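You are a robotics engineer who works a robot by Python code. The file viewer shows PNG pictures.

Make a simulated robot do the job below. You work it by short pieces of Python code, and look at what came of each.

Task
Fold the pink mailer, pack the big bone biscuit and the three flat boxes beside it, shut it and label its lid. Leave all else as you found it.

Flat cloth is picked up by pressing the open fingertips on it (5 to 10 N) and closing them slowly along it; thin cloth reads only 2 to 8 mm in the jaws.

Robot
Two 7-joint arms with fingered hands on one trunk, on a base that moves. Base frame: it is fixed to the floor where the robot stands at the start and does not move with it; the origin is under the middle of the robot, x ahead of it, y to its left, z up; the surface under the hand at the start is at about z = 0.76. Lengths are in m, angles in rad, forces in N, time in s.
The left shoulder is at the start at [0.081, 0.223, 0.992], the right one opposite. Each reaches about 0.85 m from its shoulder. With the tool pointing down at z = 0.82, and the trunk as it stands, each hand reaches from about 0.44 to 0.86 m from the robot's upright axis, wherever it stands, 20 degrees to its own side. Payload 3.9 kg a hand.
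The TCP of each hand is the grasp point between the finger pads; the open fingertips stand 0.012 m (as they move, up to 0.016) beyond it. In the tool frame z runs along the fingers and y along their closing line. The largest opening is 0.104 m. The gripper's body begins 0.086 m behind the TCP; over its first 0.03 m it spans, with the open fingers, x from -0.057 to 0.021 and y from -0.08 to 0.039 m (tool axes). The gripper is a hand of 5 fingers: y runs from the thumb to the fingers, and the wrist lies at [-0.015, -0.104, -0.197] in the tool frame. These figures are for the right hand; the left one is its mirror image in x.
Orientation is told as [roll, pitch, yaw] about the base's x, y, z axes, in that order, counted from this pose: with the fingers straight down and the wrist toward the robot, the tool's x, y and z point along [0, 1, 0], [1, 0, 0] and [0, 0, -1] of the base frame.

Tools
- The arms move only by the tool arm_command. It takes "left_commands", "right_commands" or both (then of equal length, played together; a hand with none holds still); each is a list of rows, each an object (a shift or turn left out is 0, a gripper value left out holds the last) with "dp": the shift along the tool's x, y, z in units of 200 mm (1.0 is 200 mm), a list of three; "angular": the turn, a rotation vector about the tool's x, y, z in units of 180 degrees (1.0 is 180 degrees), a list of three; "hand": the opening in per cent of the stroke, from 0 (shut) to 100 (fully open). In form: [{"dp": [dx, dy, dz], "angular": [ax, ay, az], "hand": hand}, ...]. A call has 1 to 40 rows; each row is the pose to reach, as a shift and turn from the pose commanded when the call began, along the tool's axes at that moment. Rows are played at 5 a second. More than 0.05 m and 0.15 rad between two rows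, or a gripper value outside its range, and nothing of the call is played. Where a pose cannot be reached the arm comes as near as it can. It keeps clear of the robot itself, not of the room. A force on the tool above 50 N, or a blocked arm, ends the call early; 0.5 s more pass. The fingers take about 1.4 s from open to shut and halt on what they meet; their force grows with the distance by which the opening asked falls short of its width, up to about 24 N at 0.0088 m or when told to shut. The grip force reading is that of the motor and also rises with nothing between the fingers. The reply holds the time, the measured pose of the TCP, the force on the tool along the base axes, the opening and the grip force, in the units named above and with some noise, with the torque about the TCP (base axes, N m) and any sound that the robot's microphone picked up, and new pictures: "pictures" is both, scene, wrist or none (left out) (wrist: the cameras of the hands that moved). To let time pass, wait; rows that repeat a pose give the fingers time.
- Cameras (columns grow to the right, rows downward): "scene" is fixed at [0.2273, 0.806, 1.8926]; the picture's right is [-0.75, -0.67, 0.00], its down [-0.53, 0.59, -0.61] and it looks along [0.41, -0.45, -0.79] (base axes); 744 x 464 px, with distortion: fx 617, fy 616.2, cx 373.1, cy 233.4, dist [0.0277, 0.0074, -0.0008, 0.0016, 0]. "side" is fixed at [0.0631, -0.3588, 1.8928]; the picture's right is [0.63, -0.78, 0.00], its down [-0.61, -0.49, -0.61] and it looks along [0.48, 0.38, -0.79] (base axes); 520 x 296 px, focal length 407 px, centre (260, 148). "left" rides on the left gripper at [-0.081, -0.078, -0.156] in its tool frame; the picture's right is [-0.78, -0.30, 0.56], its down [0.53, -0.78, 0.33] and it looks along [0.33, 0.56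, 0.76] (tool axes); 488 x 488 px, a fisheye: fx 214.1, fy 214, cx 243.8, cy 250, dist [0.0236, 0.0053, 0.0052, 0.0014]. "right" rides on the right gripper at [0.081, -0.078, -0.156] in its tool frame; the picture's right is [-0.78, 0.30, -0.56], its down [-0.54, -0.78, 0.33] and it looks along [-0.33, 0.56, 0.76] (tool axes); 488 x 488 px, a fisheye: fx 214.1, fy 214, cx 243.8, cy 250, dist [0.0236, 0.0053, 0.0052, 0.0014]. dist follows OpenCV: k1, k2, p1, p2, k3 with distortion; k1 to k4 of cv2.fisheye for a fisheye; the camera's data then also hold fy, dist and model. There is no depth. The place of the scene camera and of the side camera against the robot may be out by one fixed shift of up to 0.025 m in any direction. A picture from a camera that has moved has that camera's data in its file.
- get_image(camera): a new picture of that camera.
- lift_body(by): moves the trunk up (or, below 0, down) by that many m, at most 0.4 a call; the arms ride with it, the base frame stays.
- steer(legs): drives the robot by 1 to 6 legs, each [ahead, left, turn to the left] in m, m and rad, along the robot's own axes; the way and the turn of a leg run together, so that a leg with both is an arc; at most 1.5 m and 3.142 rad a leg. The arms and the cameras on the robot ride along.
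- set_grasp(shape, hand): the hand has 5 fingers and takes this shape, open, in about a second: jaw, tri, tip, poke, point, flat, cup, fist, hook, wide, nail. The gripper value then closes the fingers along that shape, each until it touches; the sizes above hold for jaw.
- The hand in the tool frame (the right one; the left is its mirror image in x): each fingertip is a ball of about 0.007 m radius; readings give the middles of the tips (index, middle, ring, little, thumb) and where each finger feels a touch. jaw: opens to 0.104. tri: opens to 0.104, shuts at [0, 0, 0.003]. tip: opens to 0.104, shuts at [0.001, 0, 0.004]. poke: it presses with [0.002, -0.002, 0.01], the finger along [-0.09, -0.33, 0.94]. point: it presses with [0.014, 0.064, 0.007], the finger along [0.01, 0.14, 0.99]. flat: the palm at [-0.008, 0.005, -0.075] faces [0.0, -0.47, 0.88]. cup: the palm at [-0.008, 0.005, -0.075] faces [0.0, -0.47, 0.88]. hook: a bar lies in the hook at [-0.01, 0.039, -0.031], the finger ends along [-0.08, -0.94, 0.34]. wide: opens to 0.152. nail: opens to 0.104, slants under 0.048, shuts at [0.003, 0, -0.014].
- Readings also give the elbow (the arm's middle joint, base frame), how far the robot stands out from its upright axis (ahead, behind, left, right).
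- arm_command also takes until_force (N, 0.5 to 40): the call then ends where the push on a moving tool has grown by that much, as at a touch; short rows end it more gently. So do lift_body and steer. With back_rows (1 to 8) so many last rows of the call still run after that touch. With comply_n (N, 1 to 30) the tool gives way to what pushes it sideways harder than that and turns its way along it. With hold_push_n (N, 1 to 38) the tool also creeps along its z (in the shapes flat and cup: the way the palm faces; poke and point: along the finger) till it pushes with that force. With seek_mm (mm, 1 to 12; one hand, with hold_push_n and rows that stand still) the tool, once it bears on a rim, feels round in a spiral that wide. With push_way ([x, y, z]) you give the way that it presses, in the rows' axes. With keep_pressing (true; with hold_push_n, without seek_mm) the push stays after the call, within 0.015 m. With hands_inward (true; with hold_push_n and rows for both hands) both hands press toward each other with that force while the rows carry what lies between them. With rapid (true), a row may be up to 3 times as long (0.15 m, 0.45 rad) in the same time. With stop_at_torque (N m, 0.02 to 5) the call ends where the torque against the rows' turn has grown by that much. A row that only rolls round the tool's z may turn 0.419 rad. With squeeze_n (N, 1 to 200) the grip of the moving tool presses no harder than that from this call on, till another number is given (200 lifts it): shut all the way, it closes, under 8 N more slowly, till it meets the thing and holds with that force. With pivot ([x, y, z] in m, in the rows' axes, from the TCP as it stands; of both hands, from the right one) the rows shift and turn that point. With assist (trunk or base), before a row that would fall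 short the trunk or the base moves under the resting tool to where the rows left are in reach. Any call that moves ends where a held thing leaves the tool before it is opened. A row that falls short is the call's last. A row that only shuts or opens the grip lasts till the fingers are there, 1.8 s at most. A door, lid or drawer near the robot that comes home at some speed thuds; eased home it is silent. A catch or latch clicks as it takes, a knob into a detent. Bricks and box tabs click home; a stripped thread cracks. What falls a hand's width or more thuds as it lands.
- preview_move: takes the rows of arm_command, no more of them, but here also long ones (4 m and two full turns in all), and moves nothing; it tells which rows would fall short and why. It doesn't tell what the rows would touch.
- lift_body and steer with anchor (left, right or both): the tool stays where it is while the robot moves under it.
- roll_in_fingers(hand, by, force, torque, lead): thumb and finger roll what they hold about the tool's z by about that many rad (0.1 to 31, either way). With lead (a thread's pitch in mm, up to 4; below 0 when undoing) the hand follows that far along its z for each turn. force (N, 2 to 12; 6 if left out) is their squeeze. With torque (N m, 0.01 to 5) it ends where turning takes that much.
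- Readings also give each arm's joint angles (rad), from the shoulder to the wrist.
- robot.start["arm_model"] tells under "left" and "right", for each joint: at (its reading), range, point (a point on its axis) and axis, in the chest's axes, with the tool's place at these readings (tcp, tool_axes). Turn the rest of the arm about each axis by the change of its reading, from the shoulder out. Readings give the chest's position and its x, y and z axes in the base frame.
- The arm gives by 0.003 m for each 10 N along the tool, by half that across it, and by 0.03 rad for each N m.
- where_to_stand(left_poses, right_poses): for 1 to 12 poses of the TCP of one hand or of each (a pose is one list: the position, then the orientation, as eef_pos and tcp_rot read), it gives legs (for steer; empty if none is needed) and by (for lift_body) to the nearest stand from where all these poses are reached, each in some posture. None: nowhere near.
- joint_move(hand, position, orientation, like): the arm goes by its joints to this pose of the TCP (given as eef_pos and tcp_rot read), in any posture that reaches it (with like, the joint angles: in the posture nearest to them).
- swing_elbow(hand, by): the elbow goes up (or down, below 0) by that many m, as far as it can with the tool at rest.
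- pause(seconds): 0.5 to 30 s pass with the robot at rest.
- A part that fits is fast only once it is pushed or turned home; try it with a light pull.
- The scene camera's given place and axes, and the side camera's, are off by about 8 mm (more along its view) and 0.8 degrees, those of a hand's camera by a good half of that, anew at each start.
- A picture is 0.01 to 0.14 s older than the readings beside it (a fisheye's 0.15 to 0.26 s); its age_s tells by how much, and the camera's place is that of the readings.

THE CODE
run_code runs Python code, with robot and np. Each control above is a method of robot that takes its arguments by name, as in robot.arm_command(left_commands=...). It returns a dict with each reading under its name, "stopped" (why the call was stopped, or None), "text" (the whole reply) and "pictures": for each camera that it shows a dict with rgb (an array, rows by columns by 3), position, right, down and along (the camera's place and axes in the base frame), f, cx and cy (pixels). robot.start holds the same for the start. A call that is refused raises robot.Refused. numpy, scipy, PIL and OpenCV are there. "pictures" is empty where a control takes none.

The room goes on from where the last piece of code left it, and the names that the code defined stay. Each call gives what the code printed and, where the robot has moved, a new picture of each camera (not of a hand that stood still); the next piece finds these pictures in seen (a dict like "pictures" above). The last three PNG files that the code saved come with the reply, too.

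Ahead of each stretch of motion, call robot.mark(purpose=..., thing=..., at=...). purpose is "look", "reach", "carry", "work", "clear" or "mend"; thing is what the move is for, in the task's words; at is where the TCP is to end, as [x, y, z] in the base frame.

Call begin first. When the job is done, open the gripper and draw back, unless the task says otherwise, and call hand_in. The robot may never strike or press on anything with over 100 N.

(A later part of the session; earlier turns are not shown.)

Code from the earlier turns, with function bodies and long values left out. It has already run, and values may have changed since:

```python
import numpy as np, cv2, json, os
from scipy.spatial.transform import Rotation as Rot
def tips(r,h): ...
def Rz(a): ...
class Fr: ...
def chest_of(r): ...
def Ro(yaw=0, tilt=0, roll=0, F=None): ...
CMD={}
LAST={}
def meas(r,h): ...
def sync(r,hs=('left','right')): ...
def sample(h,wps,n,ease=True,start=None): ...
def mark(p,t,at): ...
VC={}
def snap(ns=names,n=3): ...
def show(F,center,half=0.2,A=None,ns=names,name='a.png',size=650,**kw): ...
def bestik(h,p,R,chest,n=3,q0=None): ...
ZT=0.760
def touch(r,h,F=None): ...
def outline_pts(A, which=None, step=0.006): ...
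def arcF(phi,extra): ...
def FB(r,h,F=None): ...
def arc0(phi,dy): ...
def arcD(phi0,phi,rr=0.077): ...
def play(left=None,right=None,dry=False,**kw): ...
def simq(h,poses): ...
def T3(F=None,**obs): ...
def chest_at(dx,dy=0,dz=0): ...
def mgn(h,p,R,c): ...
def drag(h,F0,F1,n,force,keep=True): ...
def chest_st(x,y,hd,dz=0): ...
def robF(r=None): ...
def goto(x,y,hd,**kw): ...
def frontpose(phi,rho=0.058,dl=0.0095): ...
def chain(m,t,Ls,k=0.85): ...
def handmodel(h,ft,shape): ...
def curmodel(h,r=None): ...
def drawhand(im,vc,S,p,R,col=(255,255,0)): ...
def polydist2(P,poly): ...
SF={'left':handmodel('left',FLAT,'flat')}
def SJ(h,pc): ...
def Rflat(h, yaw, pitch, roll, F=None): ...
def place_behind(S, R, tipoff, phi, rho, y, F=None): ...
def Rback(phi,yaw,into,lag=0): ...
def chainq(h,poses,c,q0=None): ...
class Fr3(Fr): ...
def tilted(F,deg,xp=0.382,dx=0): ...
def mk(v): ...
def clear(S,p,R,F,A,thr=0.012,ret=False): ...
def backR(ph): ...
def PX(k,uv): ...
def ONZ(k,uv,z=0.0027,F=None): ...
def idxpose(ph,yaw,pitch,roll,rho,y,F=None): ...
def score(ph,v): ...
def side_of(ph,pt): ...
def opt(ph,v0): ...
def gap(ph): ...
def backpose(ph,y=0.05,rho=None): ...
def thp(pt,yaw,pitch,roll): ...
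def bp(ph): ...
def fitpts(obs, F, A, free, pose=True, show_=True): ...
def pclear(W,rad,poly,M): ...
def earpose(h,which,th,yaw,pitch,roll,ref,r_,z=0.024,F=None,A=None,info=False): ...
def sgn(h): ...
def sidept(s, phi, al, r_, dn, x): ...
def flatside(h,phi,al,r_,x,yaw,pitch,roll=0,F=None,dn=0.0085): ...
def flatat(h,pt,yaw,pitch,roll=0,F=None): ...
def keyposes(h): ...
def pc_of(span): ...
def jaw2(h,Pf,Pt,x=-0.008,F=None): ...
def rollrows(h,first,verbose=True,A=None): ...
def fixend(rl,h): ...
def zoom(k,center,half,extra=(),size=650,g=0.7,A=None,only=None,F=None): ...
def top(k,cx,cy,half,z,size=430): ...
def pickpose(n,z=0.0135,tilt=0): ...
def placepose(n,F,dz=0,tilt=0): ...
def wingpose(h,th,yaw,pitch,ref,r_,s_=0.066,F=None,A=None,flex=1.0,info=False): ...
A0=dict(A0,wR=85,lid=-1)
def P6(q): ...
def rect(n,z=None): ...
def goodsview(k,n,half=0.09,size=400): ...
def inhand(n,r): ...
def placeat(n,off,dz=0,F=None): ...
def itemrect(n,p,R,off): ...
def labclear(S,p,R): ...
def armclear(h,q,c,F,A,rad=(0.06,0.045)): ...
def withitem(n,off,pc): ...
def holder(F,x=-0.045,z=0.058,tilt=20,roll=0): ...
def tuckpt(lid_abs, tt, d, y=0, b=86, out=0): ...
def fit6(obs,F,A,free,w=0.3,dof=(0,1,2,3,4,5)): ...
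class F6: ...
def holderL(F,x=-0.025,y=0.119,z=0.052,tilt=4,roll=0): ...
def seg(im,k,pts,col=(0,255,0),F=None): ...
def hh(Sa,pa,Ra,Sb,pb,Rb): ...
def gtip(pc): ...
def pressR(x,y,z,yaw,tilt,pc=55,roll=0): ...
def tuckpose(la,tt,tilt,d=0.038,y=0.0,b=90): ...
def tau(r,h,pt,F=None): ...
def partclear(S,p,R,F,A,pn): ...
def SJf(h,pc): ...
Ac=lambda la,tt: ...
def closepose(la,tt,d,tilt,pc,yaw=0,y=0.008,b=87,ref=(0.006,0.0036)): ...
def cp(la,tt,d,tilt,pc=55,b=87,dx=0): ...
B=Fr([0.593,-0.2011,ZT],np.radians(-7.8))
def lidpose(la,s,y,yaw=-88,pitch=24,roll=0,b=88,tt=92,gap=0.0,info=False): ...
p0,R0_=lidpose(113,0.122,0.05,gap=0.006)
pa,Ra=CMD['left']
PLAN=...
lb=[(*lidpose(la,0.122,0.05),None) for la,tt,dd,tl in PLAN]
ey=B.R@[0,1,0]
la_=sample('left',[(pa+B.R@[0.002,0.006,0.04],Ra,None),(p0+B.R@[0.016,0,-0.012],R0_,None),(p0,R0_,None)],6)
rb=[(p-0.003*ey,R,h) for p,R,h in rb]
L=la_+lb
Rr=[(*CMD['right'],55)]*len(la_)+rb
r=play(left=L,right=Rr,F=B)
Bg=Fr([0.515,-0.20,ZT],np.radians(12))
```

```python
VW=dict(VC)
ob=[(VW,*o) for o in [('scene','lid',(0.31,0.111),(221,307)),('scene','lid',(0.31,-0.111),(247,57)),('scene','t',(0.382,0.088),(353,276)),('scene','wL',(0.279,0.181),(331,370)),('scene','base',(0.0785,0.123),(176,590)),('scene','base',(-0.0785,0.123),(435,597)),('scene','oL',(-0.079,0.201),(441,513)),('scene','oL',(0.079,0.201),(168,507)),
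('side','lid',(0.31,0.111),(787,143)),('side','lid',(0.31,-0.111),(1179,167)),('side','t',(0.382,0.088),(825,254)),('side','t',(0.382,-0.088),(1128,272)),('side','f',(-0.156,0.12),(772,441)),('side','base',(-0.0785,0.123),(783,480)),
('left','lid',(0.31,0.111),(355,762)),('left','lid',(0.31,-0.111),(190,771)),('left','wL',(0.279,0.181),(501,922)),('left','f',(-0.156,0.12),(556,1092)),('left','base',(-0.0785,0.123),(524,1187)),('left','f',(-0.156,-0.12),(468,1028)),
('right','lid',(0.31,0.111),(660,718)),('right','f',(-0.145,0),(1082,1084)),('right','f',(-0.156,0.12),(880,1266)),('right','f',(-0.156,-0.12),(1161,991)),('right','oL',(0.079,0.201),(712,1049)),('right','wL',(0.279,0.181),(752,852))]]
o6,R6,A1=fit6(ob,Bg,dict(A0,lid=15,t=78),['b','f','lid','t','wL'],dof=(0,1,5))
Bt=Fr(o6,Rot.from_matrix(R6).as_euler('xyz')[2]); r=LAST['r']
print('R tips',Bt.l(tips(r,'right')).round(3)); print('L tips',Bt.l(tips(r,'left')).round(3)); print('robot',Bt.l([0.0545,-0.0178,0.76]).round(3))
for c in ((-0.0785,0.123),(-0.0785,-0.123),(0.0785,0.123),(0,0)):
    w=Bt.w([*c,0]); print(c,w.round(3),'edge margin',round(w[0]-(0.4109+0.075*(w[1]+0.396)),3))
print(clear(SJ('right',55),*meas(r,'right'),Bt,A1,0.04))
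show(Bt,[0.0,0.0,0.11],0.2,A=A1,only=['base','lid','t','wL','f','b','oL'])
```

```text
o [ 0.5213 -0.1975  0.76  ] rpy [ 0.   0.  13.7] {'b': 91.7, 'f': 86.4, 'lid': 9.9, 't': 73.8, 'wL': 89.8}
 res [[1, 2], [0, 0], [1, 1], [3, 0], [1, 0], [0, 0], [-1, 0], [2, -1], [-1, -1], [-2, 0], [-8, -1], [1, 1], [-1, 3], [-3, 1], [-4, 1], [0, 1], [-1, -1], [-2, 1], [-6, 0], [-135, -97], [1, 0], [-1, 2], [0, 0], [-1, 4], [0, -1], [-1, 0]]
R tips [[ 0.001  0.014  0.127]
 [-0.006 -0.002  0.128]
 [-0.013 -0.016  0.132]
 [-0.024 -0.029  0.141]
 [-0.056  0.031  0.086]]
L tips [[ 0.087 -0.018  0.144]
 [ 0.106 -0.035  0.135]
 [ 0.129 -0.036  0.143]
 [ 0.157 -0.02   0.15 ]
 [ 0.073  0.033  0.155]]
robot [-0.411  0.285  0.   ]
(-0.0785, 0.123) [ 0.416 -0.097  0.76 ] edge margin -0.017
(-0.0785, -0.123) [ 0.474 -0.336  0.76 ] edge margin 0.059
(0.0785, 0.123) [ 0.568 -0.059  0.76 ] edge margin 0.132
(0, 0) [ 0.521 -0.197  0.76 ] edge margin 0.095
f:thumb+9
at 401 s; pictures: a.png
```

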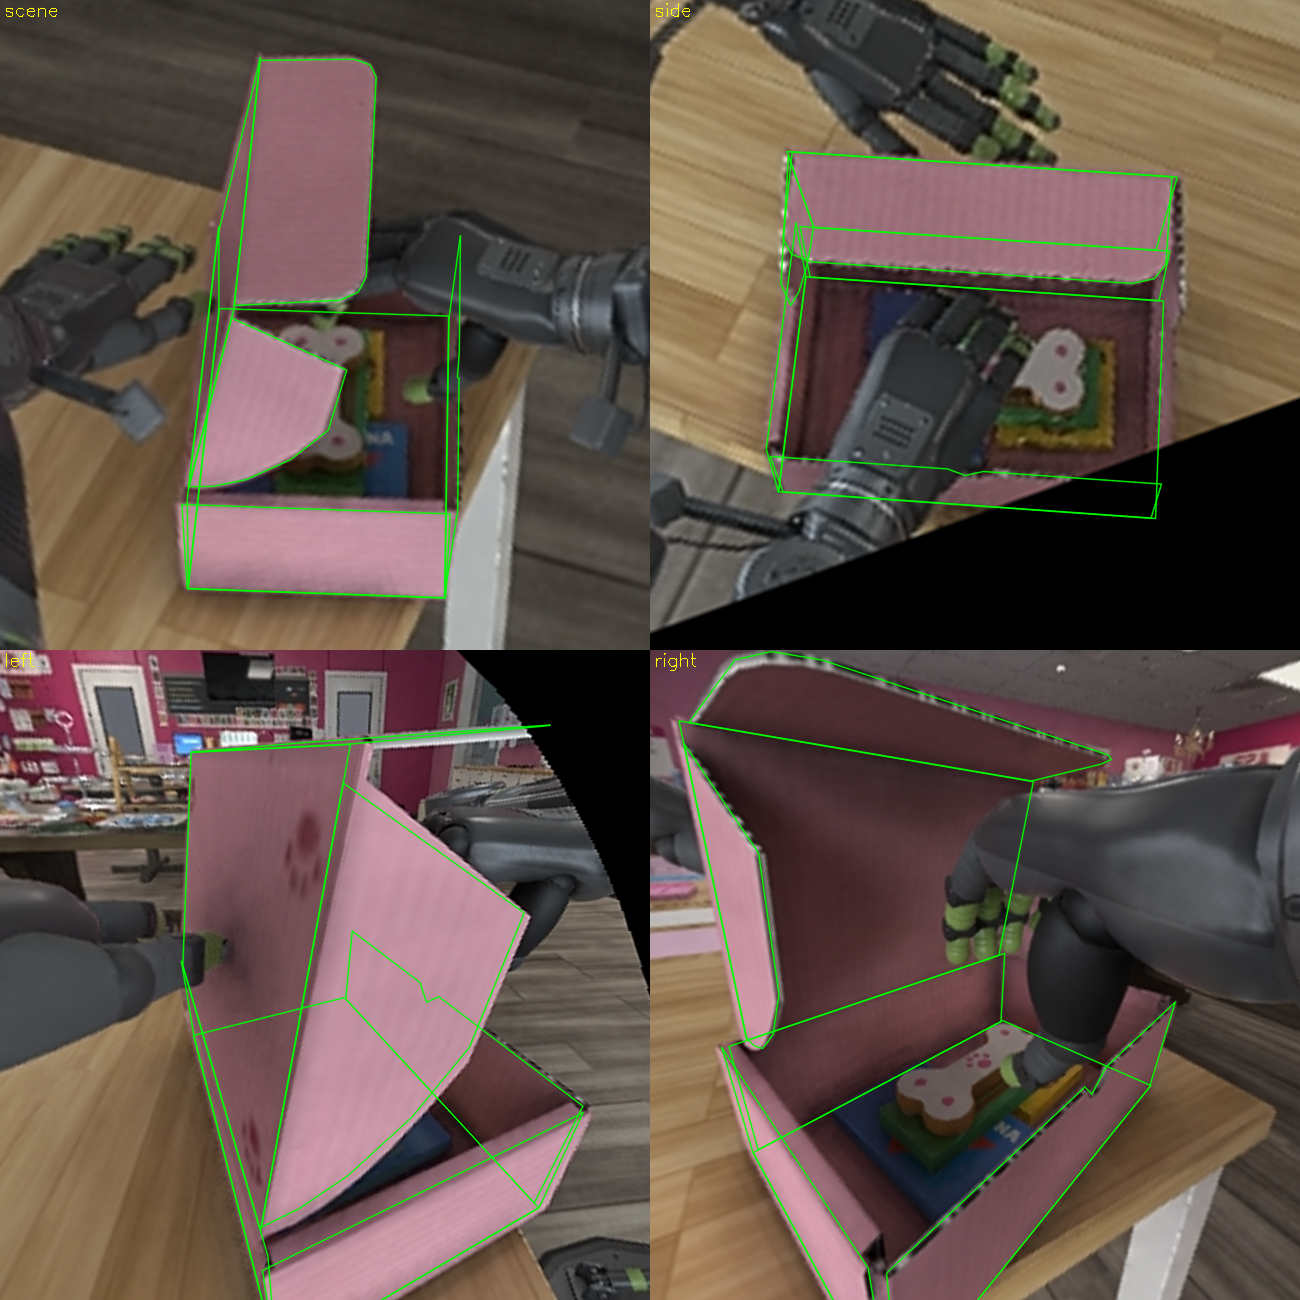

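```python
B=Bt; A0.update(b=90,f=86,lid=3,t=74,wL=90,wR=85); sync(LAST['r']); cc=chest_of(LAST['r'])
B3=Fr([0.612,-0.20,ZT],np.radians(-8))
pr,Rr_=CMD['right']; offI=np.array([0.006,gtip(55),0.0036])
c0=B.w([0.0675,0.025,0.122]); c1=B3.w([0.0675,0.022,0.122])
ra=sample('right',[(c0-Rr_@offI,Rr_,None)],4,ease=False)+sample('right',[(c1-Rr_@offI,Rr_,None)],8,start=(c0-Rr_@offI,Rr_))
Bsave=B; B=B3; pl3,Rl3=lidpose(92,0.128,0.01,gap=0.035,b=88); B=Bsave
pa,Ra=CMD['left']
la_=sample('left',[(pa+B.R@[0.06,0,0.005],Ra,None),(pl3,Rl3,None)],9); la_=la_+[la_[-1]]*3
for i,(a,b) in enumerate(zip(la_,ra)):
    u=np.clip((np.linalg.norm(b[0]+Rr_@offI-c0))/np.linalg.norm(c1-c0),0,1) if i>=4 else 0
    F=Fr(B.o+(B3.o-B.o)*u,B.yaw+(B3.yaw-B.yaw)*u)
    print(i,round(u,2),'L',clear(SF['left'],a[0],a[1],F,A0,0.03),'| R',clear(SJ('right',55),b[0],b[1],F,A0,0.025))
d=play(left=la_,right=ra,dry=True)
```

```text
0 0 L lid:thumb+5 | R f:thumb+20
1 0 L lid:thumb+29 | R 
2 0 L  | R lid:idx+16
3 0 L  | R lid:idx-0
4 0.09 L  | R lid:idx+0
5 0.23 L  | R lid:idx+1
6 0.38 L  | R lid:mid+1
7 0.52 L  | R lid:mid-0
8 0.67 L  | R lid:mid-1
9 0.81 L  | R lid:mid-3
10 0.93 L  | R lid:mid-4
11 1.0 L  | R lid:mid-5
PREVIEW 12 rows: left hand would fall short: row 9, 10, 11, 12 (row 9: the arm is stretched; short by 0.009 m and 0.0 rad; the last pose is in reach with the trunk moved by -0.05 m; with assist the robot looks for a place from which the rows are in reach)
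left fingertips at the last pose, as now bent (base frame): [[0.758, -0.255, 0.959], [0.78, -0.266, 0.951], [0.803, -0.262, 0.959], [0.827, -0.24, 0.965], [0.733, -0.208, 0.971]]
right fingertips at the last pose, as now bent (base frame): [[0.683, -0.189, 0.883], [0.68, -0.205, 0.883], [0.676, -0.221, 0.886], [0.668, -0.236, 0.897], [0.623, -0.186, 0.841]]
at 401 s; pictures: scene, side
```

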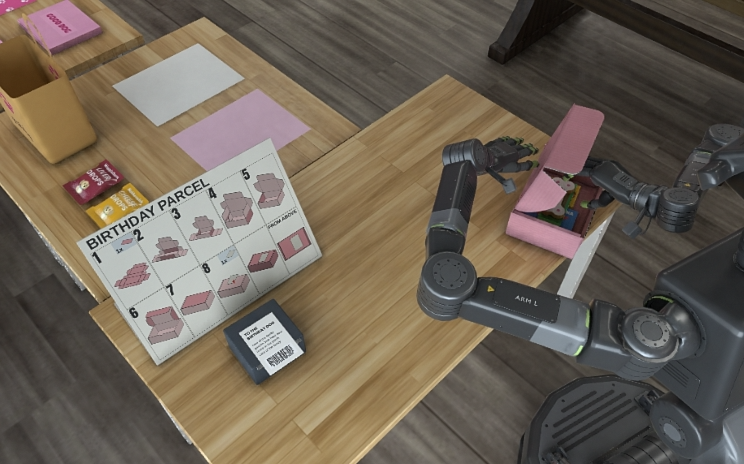

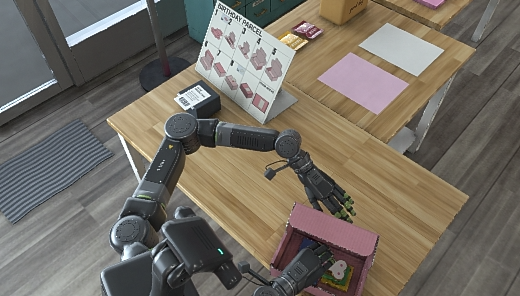

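```python
B3=Fr([0.604,-0.198,ZT],np.radians(-7))
Bsave=B; B=B3
for yaw,pitch,y,s,gap in ((-88,24,0.02,0.125,0.0),(-82,20,0.02,0.125,0.0),(-82,20,0.02,0.12,0.025),(-78,20,0.02,0.12,0.0),(-82,15,0.02,0.12,0.025),(-82,20,0.05,0.12,0.03)):
    p,R,inf=lidpose(93,s,y,yaw=yaw,pitch=pitch,gap=gap,info=True); b_=bestik('left',p,R,cc,2)
    print(yaw,pitch,y,gap,inf,mgn('left',p,R,cc),b_[1].round(2))
pl3,Rl3=lidpose(93,0.12,0.04,yaw=-83,pitch=20,gap=0.028); B=Bsave
c1=B3.w([0.0655,0.022,0.122])
ra=sample('right',[(c0-Rr_@offI,Rr_,None)],4,ease=False)+sample('right',[(c1-Rr_@offI,Rr_,None)],8,start=(c0-Rr_@offI,Rr_))
la_=sample('left',[(pa+B.R@[0.06,0.005,0.005],Ra,None),(pl3,Rl3,None)],8); la_=la_+[la_[-1]]*4
for i,(a,b) in enumerate(zip(la_,ra)):
    u=np.clip((np.linalg.norm(b[0]+Rr_@offI-c0))/np.linalg.norm(c1-c0),0,1) if i>=4 else 0
    F=Fr(B.o+(B3.o-B.o)*u,B.yaw+(B3.yaw-B.yaw)*u)
    print(i,round(u,2),'L',clear(SF['left'],a[0],a[1],F,A0,0.03),'| R',clear(SJ('right',55),b[0],b[1],F,A0,0.025))
d=play(left=la_,right=ra,dry=True)
```

```text
-88 24 0.02 0.0 thumb s0.125 y0.020 dl0.010 0.59/0.97 [ 1.71  0.38 -0.88  0.87  1.74 -1.42 -0.88]
-82 20 0.02 0.0 thumb s0.125 y0.020 dl0.010 0.70/0.94 [ 1.61  0.45 -0.81  1.06  1.68 -1.31 -0.73]
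-82 20 0.02 0.025 thumb s0.120 y0.020 dl0.010 0.68/0.95 [ 1.65  0.38 -0.8   0.87  1.68 -1.33 -0.85]
-78 20 0.02 0.0 thumb s0.125 y0.043 dl0.010 0.75/0.93 [ 1.58  0.49 -0.81  1.16  1.63 -1.25 -0.63]
-82 15 0.02 0.025 thumb s0.120 y0.020 dl0.010 0.72/0.93 [ 1.59  0.39 -0.73  0.91  1.69 -1.29 -0.88]
-82 20 0.05 0.03 thumb s0.120 y0.050 dl0.010 0.64/0.95 [ 1.65  0.43 -0.79  0.86  1.71 -1.36 -0.89]
0 0 L lid:thumb+4 | R f:thumb+20
1 0 L lid:thumb+27 | R 
2 0 L  | R lid:idx+16
3 0 L  | R lid:idx-0
4 0.09 L  | R lid:idx+0
5 0.23 L  | R lid:idx+1
6 0.38 L  | R lid:mid+1
7 0.52 L  | R lid:mid+1
8 0.67 L  | R lid:mid+0
9 0.81 L  | R lid:mid-1
10 0.93 L  | R lid:mid-2
11 1.0 L  | R lid:mid-2
PREVIEW 12 rows: every row is in reach
left fingertips at the last pose, as now bent (base frame): [[0.75, -0.218, 0.955], [0.773, -0.228, 0.947], [0.795, -0.22, 0.955], [0.817, -0.195, 0.959], [0.72, -0.173, 0.964]]
right fingertips at the last pose, as now bent (base frame): [[0.672, -0.185, 0.883], [0.67, -0.202, 0.883], [0.666, -0.217, 0.886], [0.658, -0.233, 0.897], [0.613, -0.183, 0.841]]
at 401 s; pictures: scene, side
```

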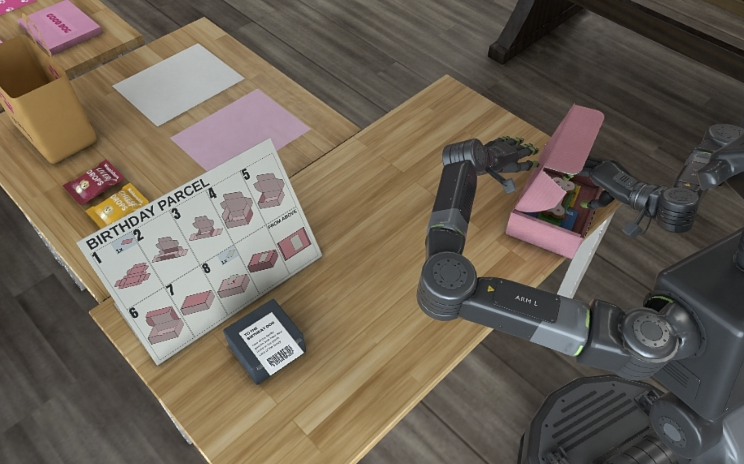

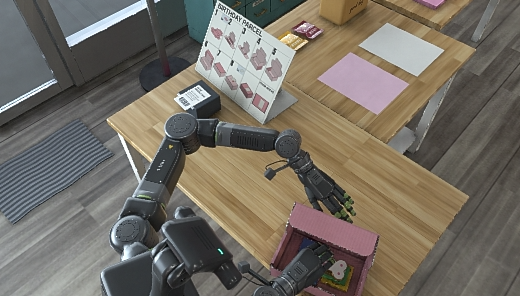

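```python
c1=B3.w([0.072,0.022,0.122])
ra=sample('right',[(c0-Rr_@offI,Rr_,None)],4,ease=False)+sample('right',[(c1-Rr_@offI,Rr_,None)],8,start=(c0-Rr_@offI,Rr_))
mark('mend','pink mailer',ra[-1][0])
r=play(left=la_,right=ra,F=B3); print(touch(r,'right',B3),touch(r,'left',B3))
snap(n=3); show(B3,[0.0,0.0,0.11],0.2,A=dict(A0,b=86,lid=3),only=['base','lid','t','wL','f','b','oL'])
```

```text
t 403.7 stopped: None
  left w [ 0.7629 -0.1348  0.9019] ('B', array([0.15  , 0.0821, 0.1419])) rpy [ -0.1 -17.8 -90.3] F [0.2, 0.1, 0.5] M [0.01, -0.02, 0.01] gap 0.0963 gf 0.0 q [1.927, 0.51, -1.52, 0.852, 2.349, -1.117, -1.025]
  right w [ 0.6487 -0.1874  0.8644] ('B', array([0.0431, 0.016 , 0.1044])) rpy [ -0.1 -35.9  -7.7] F [-1.0, -0.2, 0.0] M [0.02, -0.03, 0.0] gap 0.0563 gf 0.1 q [1.6, 0.344, -1.405, 1.906, 0.159, -1.381, 1.349]
   right_touch : [[0.0106, 0.0382, 0.0125], [-0.0101, 0.0542, -0.0025], None, None, None]
   left joints allow a turn about the tool's z of : [0.349, -2.793]
   right joints allow a turn about the tool's z of : [0.873, -1.222]
[[0.0815, 0.0261, 0.1166], [0.0854, 0.0053, 0.1382], None, None, None] None
at 404 s; pictures: scene, right, left, side, a.png
```

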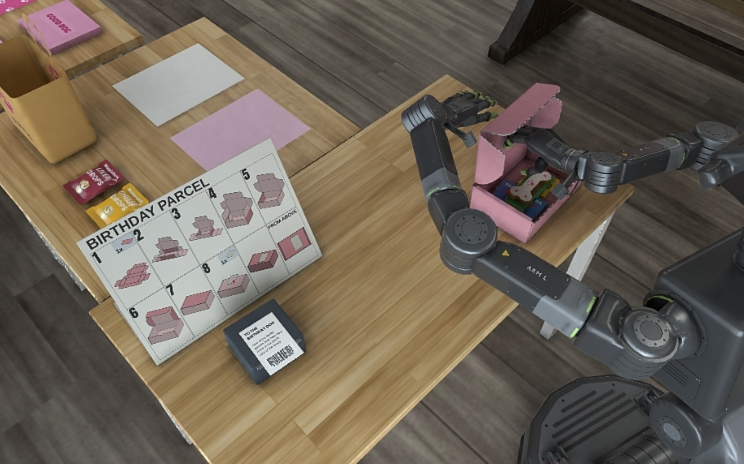

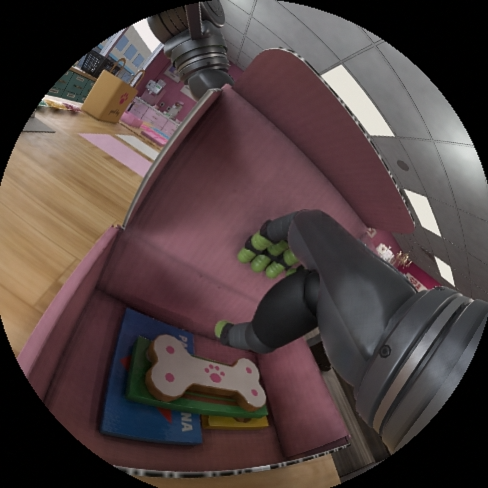

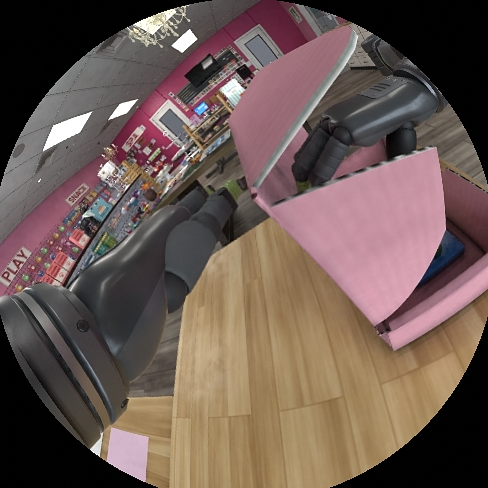

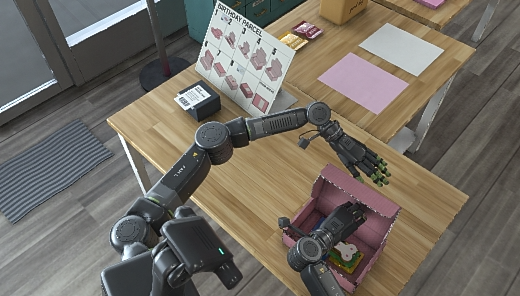

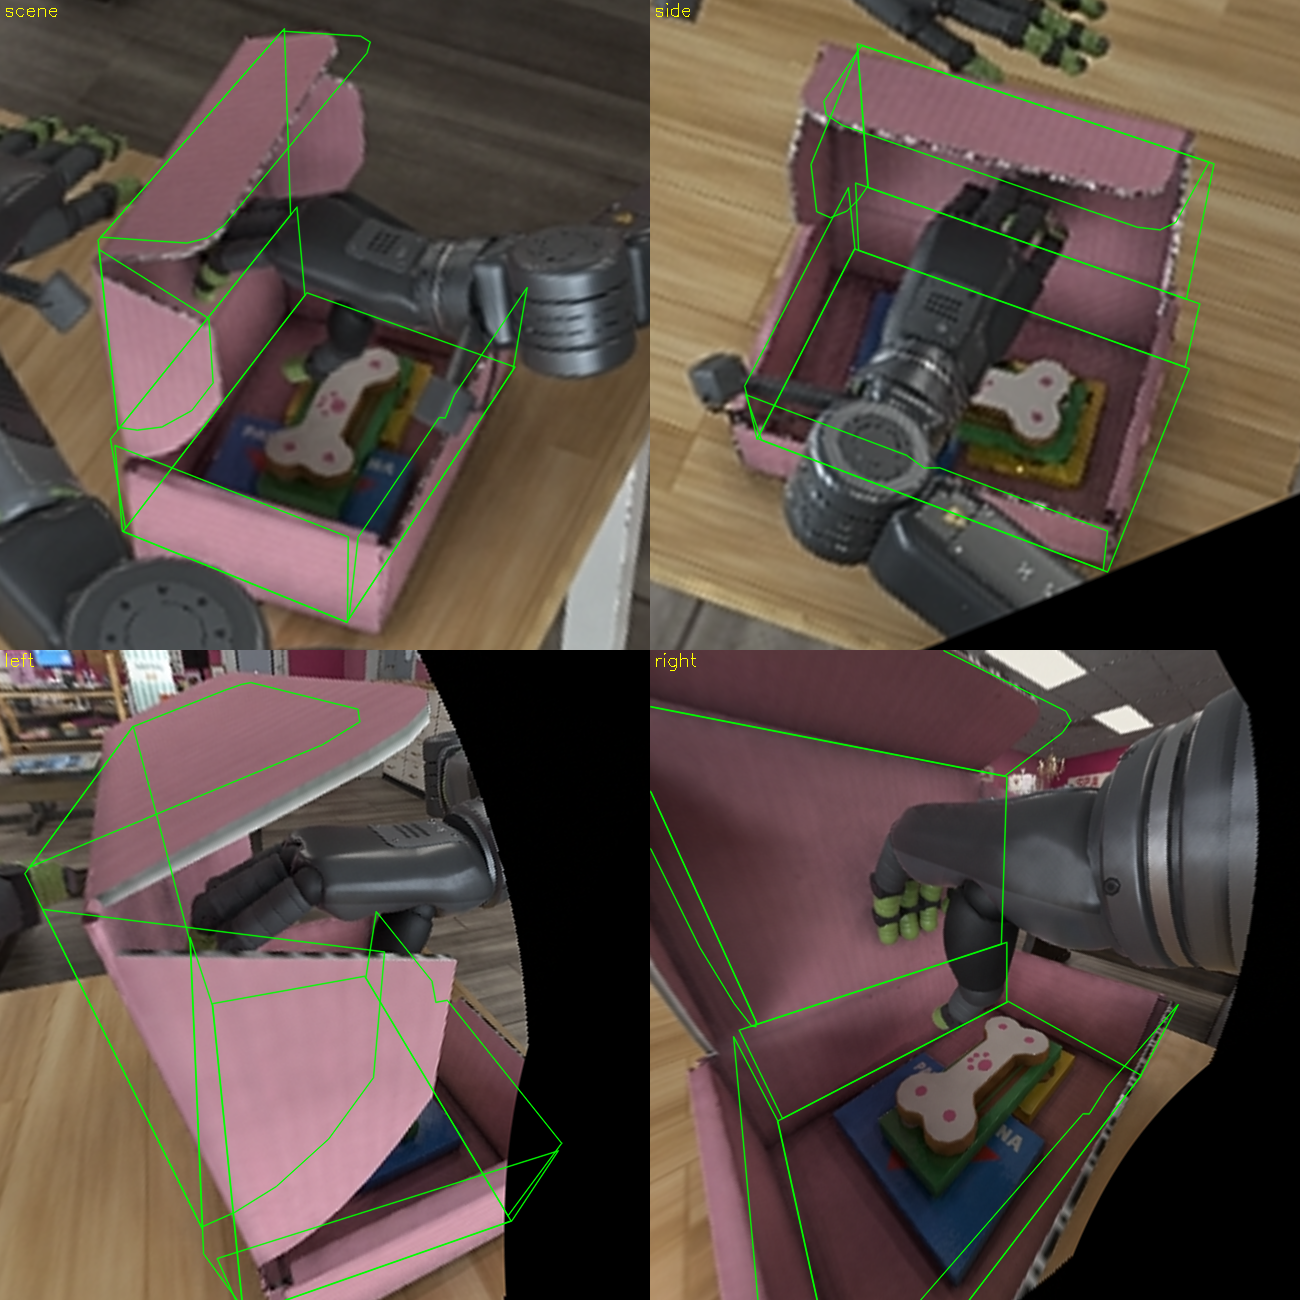

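```python
VW=dict(VC)
ob=[(VW,*o) for o in [('scene','lid',(0.31,0.111),(96,262)),('scene','lid',(0.31,-0.111),(249,39)),('scene','t',(0.382,0.088),(212,243)),('scene','wL',(0.279,0.181),(208,328)),('scene','base',(0.0785,0.123),(131,556)),('scene','base',(-0.0785,0.123),(376,632)),('scene','oL',(-0.079,0.201),(376,550)),('scene','oL',(0.079,0.201),(124,473)),
('side','lid',(0.31,0.111),(822,44)),('side','lid',(0.31,-0.111),(1192,133)),('side','t',(0.382,-0.088),(1143,193)),('side','f',(-0.156,0.12),(730,419)),('side','base',(-0.0785,0.123),(745,467)),('side','f',(-0.156,-0.12),(1115,543)),
('left','lid',(0.31,0.111),(87,908)),('left','wL',(0.279,0.181),(454,960)),
('right','f',(-0.156,-0.12),(1173,1003)),('right','oL',(0.079,0.201),(691,1066))]]
o6,R6,A1=fit6(ob,B3,dict(A0,b=85,lid=-3),['b','f','lid','t'],dof=(0,1,5))
Bt=Fr(o6,Rot.from_matrix(R6).as_euler('xyz')[2])
show(Bt,[0.0,0.0,0.11],0.2,A=A1,only=['base','lid','t','wL','f','b','oL'])
```

```text
o [ 0.5996 -0.1887  0.76  ] rpy [ 0.   0.  -1.1] {'b': 86.3, 'f': 82.6, 'lid': -0.8, 't': 73.3}
 res [[-1, 1], [0, 0], [4, -5], [3, 1], [3, 2], [-2, 0], [0, -2], [2, 0], [1, 1], [-1, 0], [-10, 1], [1, 4], [0, -4], [-4, -10], [-5, 1], [-3, -1], [0, 0], [2, 1]]
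at 404 s; pictures: a.png
```

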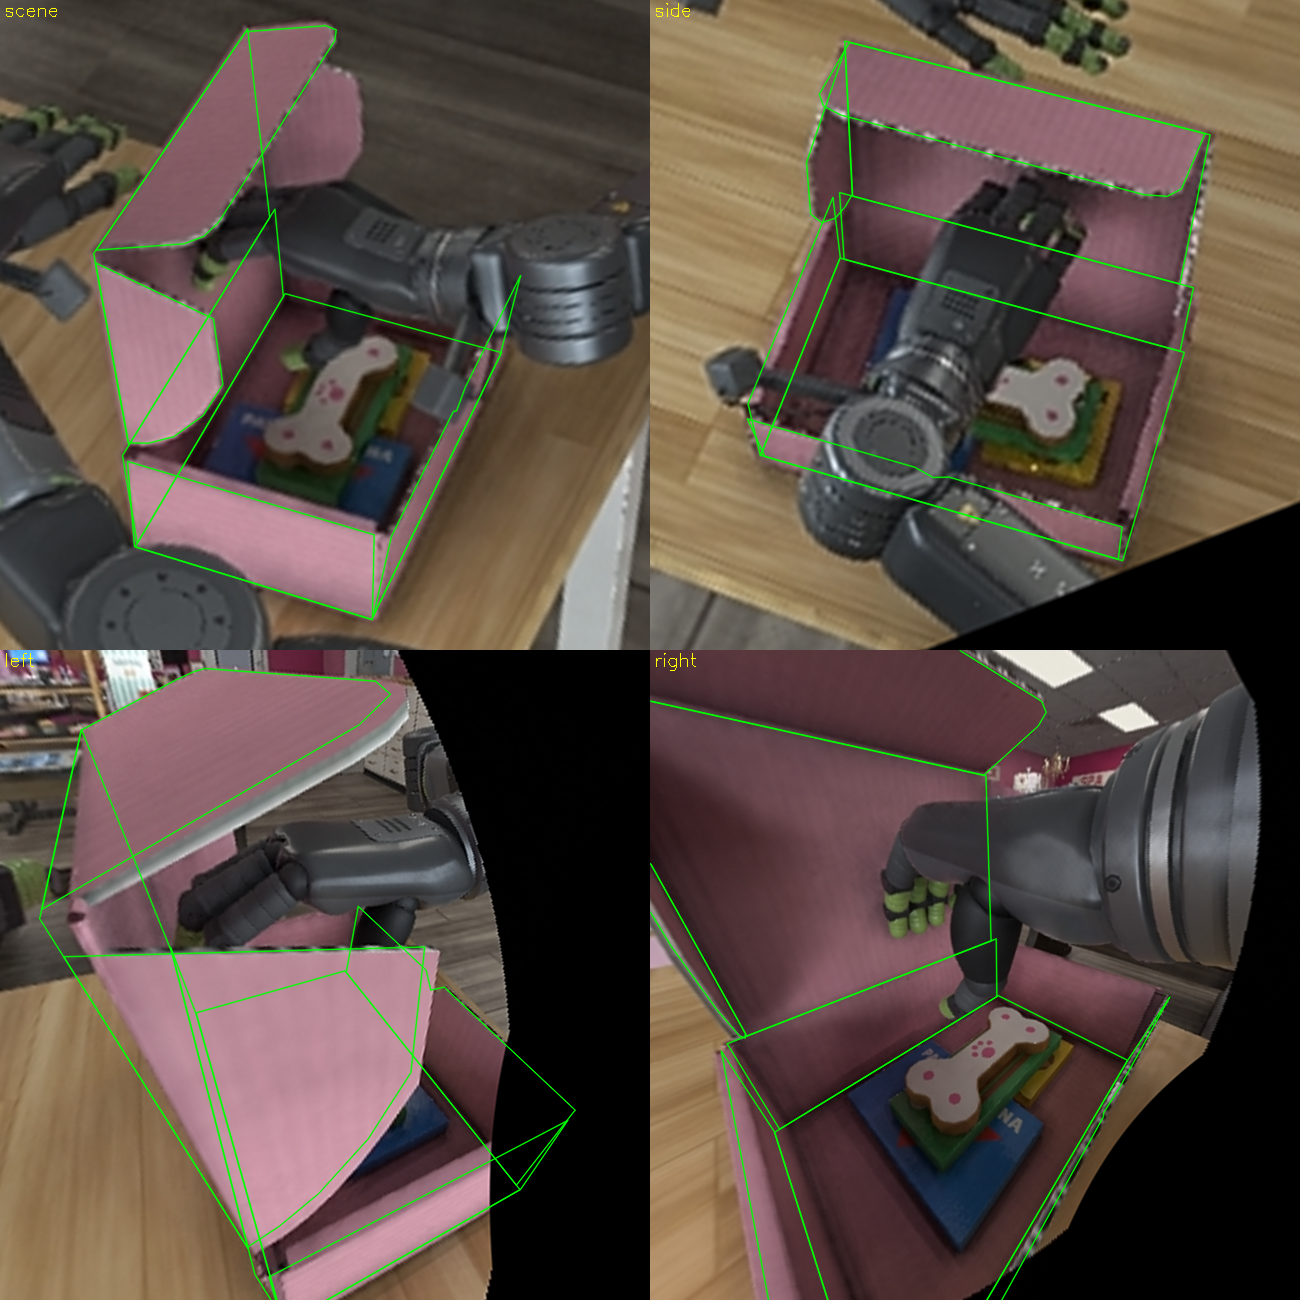

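```python
B=Bt; A0.update(b=87,f=84,lid=2,t=74); sync(LAST['r']); cc=chest_of(LAST['r']); pa,Ra=CMD['right']
ph,Rh,_=cp(89,58,0.046,50,b=87)
ws=[(B.w([-0.03,0.008,0.125]),Ro(-4,38,0,B),None),(B.w([-0.062,0.004,0.20]),Ro(-1,44,0,B),None),(B.w([-0.03,0.002,0.262]),Ro(0,48,0,B),None),(ph,Rh,None)]
rr=sample('right',ws,10)
for p,R,h in rr: print(B.l(p).round(3),clear(SJ('right',55),p,R,B,A0,0.03),'|',clear(SJ('right',55),p,R,B,dict(A0,lid=8),0.015))
PLAN=[(89,75,0.046,49),(90,86,0.045,48),(92,95,0.044,47)]+[(la,95,0.044-0.004*(la-92)/61,47-15*(la-92)/61) for la in (98,106,115,125,135,146,153,161)]
rb=[cp(la,tt,dd,tl,b=87) for la,tt,dd,tl in PLAN]
d=play(right=rr+rb,dry=True); print([mgn('right',p,R,cc) for p,R,h in rb[-4:]])
```

```text
[0.025 0.005 0.106] lid:mid+17 | lid:mid+10
[-0.009  0.007  0.114] f:thumb+27 | 
[-0.032  0.008  0.127] f:thumb+23 | 
[-0.05   0.007  0.153]  | 
[-0.061  0.005  0.188]  | 
[-0.058  0.003  0.223]  | 
[-0.04   0.002  0.256]  | 
[-0.018  0.002  0.261] t:mid+23 | 
[0.009 0.002 0.251] t:mid+17 | 
[0.025 0.002 0.239] t:mid+11 | 
PREVIEW 21 rows: every row is in reach
right fingertips at the last pose, as now bent (base frame): [[0.52, -0.179, 0.853], [0.518, -0.196, 0.852], [0.517, -0.212, 0.856], [0.512, -0.228, 0.868], [0.456, -0.184, 0.817]]
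['0.09/0.92', '0.06/0.91', '0.06/0.89', '0.06/0.87']
at 404 s; pictures: scene, side
```

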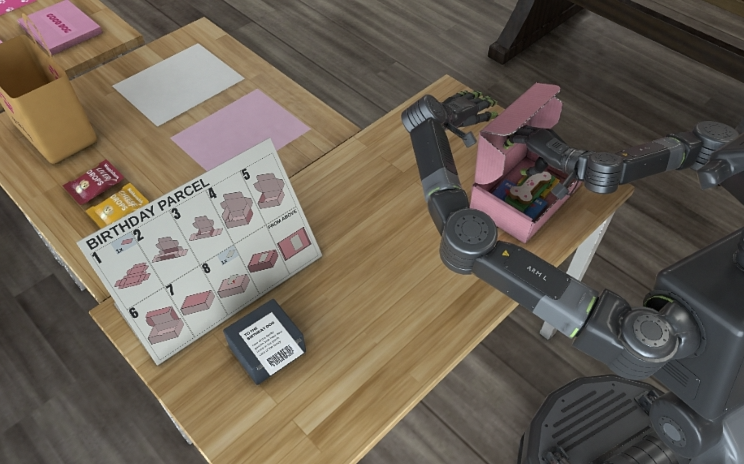

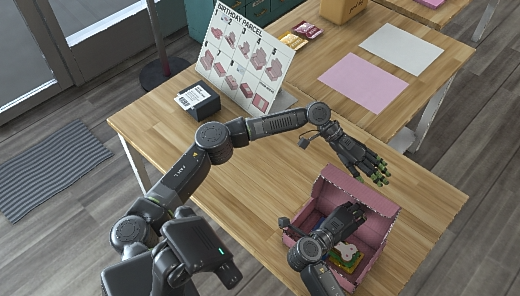

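```python
mark('mend','tuck flap of the pink mailer',ph)
r=play(right=rr,F=B); print(B.l(tips(r,'right')).round(4)[:2],B.l(tips(r,'left')).round(4)[4])
snap(n=3); show(B,[0.03,0.0,0.15],0.19,A=A0,only=['base','lid','t','wL','wR','f','b'])
```

```text
t 406.1 stopped: None
  left w [ 0.763  -0.1348  0.9019] ('B', array([0.1624, 0.0569, 0.1419])) rpy [ -0.1 -17.8 -90.3] F [0.1, -0.2, 0.3] M [0.01, 0.0, 0.02] gap 0.0963 gf 0.0 q [1.93, 0.511, -1.52, 0.855, 2.349, -1.117, -1.021]
  right w [ 0.6221 -0.1881  0.9987] ('B', array([0.0225, 0.001 , 0.2387])) rpy [ -0.2 -50.1  -1. ] F [-0.3, 0.4, -0.4] M [0.03, 0.02, 0.0] gap 0.0567 gf 0.1 q [1.733, 0.436, -1.269, 2.077, 0.171, -1.333, 1.278]
   right joints allow a turn about the tool's z of : [1.222, -1.047]
[[ 0.0489  0.0068  0.2627]
 [ 0.0486 -0.0102  0.264 ]] [0.1234 0.0168 0.2034]
at 406 s; pictures: scene, right, side, a.png
```

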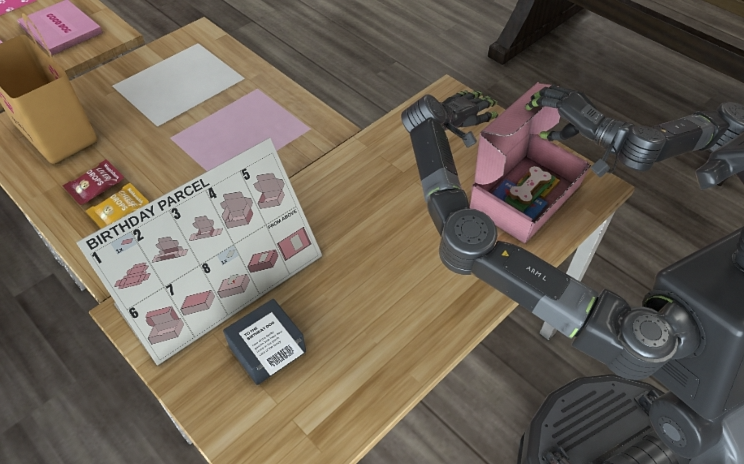

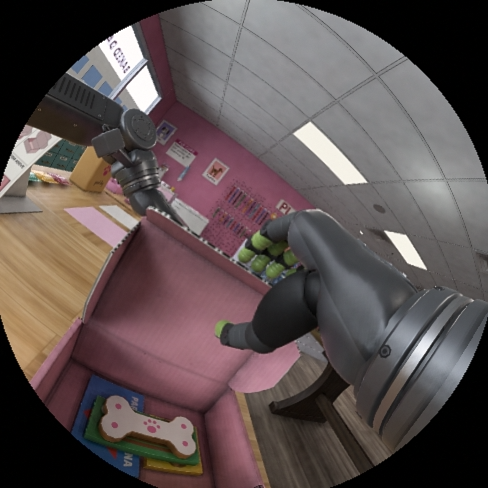

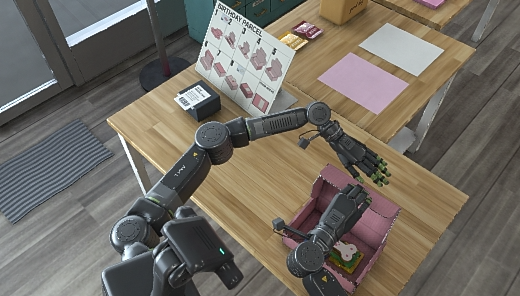

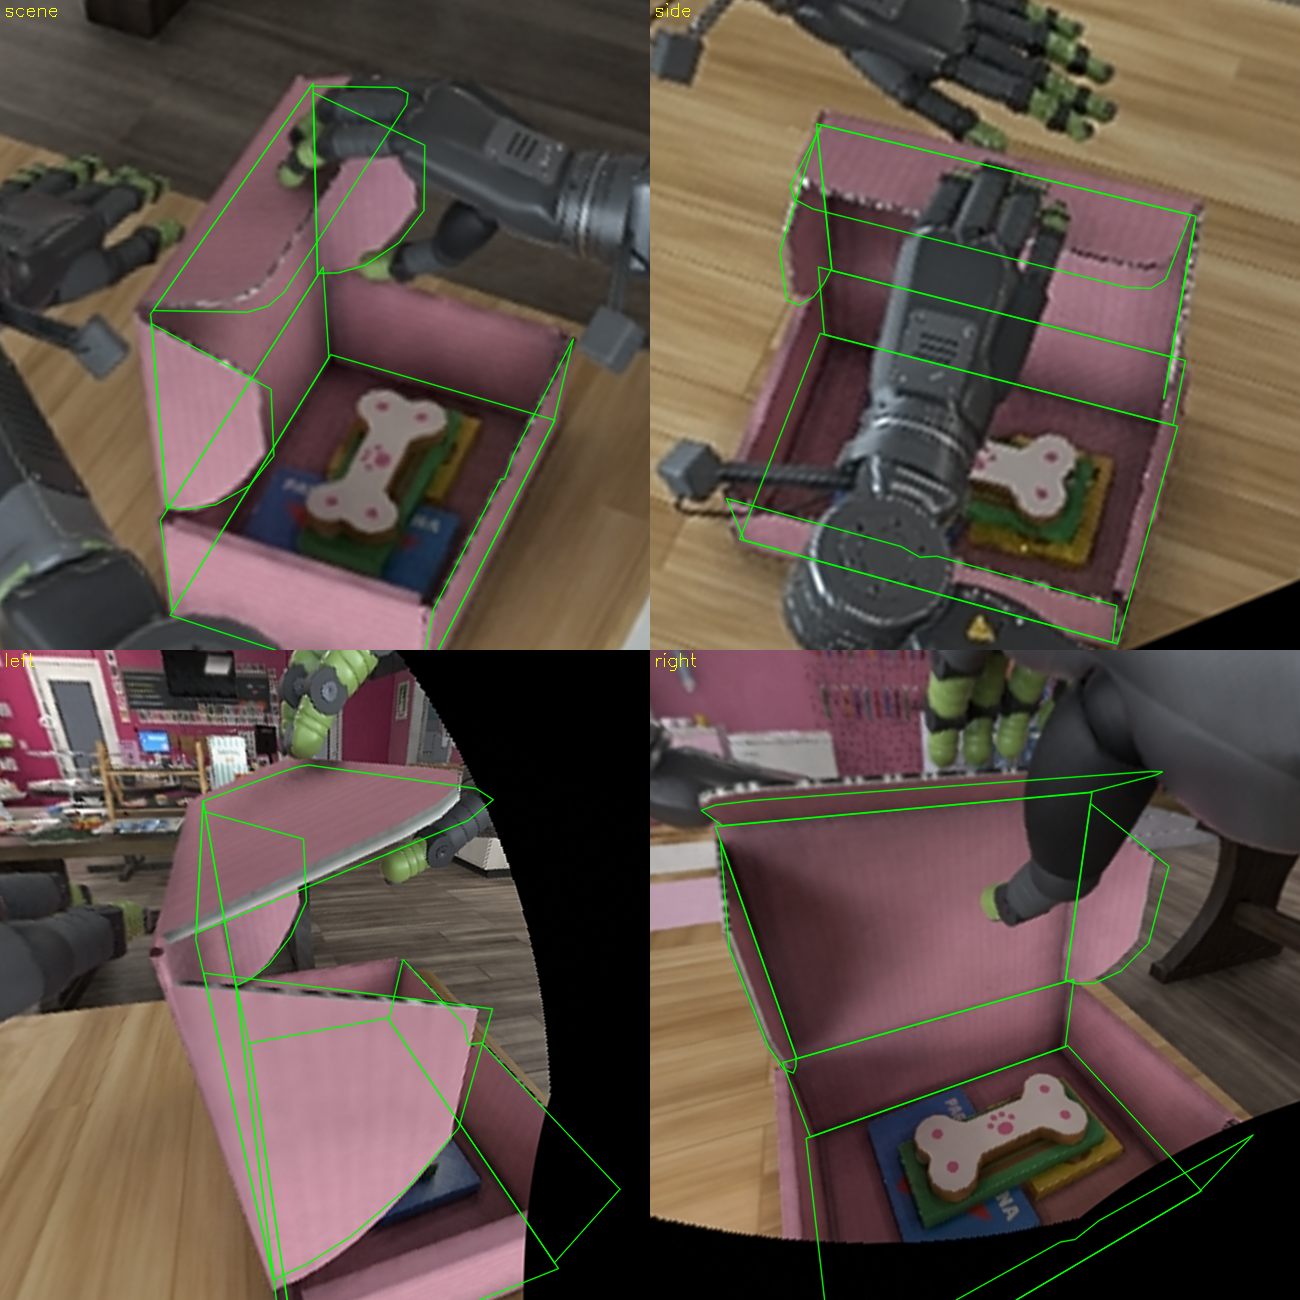

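```python
def lp(la,s,y=0.012,**kw): return (*lidpose(la,s,y,yaw=-84,pitch=20,b=88,**kw),None)
def sch_d(la): return 0.041+0.001*(la-91)/62
def sch_t(la): return 47-15*(la-91)/62
PL1=[(86,72,0.041,49),(88,85,0.041,48),(91,95,0.041,47)]+[(la,95,sch_d(la),sch_t(la)) for la in (94,99,105,110,114)]
rb=[cp(la,tt,dd,tl,b=(86 if la<88 else 88)) for la,tt,dd,tl in PL1]
lb=[lp(86,0.127,gap=0.012),lp(88,0.127,gap=0.007),lp(91,0.127,gap=0.002)]+[lp(la+0.5,0.127-0.008*(la-91)/23) for la in (94,99,105,110,114)]
print([hh(SF['left'],a[0],a[1],SJ('right',55),b[0],b[1]) for a,b in zip(lb,rb)]); print([lidpose(la,0.122,0.012,yaw=-84,pitch=20,info=True)[2] for la in (91,114,146,160)])
sync(LAST['r'])
mark('work','lid of the pink mailer',rb[-1][0])
r=play(left=lb,right=rb,F=B); print(B.l(tips(r,'right')).round(4)[:2],touch(r,'right',B),touch(r,'left',B))
snap(n=2); show(B,[0.02,0.0,0.14],0.18,A=dict(A0,b=88,lid=26.5,t=95),only=['base','lid','t','wL','f'])
```

```text
['thumb-idx +56', 'thumb-idx +52', 'thumb-idx +45', 'thumb-idx +43', 'thumb-idx +44', 'thumb-idx +45', 'thumb-idx +47', 'thumb-idx +47']
['thumb s0.122 y0.012 dl0.010', 'thumb s0.122 y0.012 dl0.010', 'thumb s0.122 y0.012 dl0.010', 'thumb s0.122 y0.012 dl0.010']
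t 408.2 stopped: None
  left w [ 0.6769 -0.1352  0.8905] ('B', array([0.0763, 0.0549, 0.1305])) rpy [ -0.1 -17.6 -84.4] F [0.7, -0.1, -0.5] M [-0.03, -0.02, 0.03] gap 0.0963 gf 0.0 q [1.979, 0.759, -1.62, 1.478, 2.152, -0.784, -0.597]
  right w [ 0.5505 -0.1845  0.9474] ('B', array([-0.0491,  0.0033,  0.1874])) rpy [  0.  -42.1  -0.9] F [-0.5, 0.4, 4.1] M [-0.02, -0.17, -0.01] gap 0.0567 gf 0.1 q [1.682, 0.496, -1.288, 2.313, 0.255, -1.525, 1.312]
   right_touch : [None, [-0.0091, 0.0349, 0.0124], None, None, None]
   left joints allow a turn about the tool's z of : [1.571, -0.524]
   right joints allow a turn about the tool's z of : [0.524, -4.538]
[[-0.0207  0.0094  0.2081]
 [-0.0197 -0.0078  0.2088]] [None, [-0.0149, -0.0057, 0.2016], None, None, None] None
at 408 s; pictures: scene, right, left, side, a.png
```

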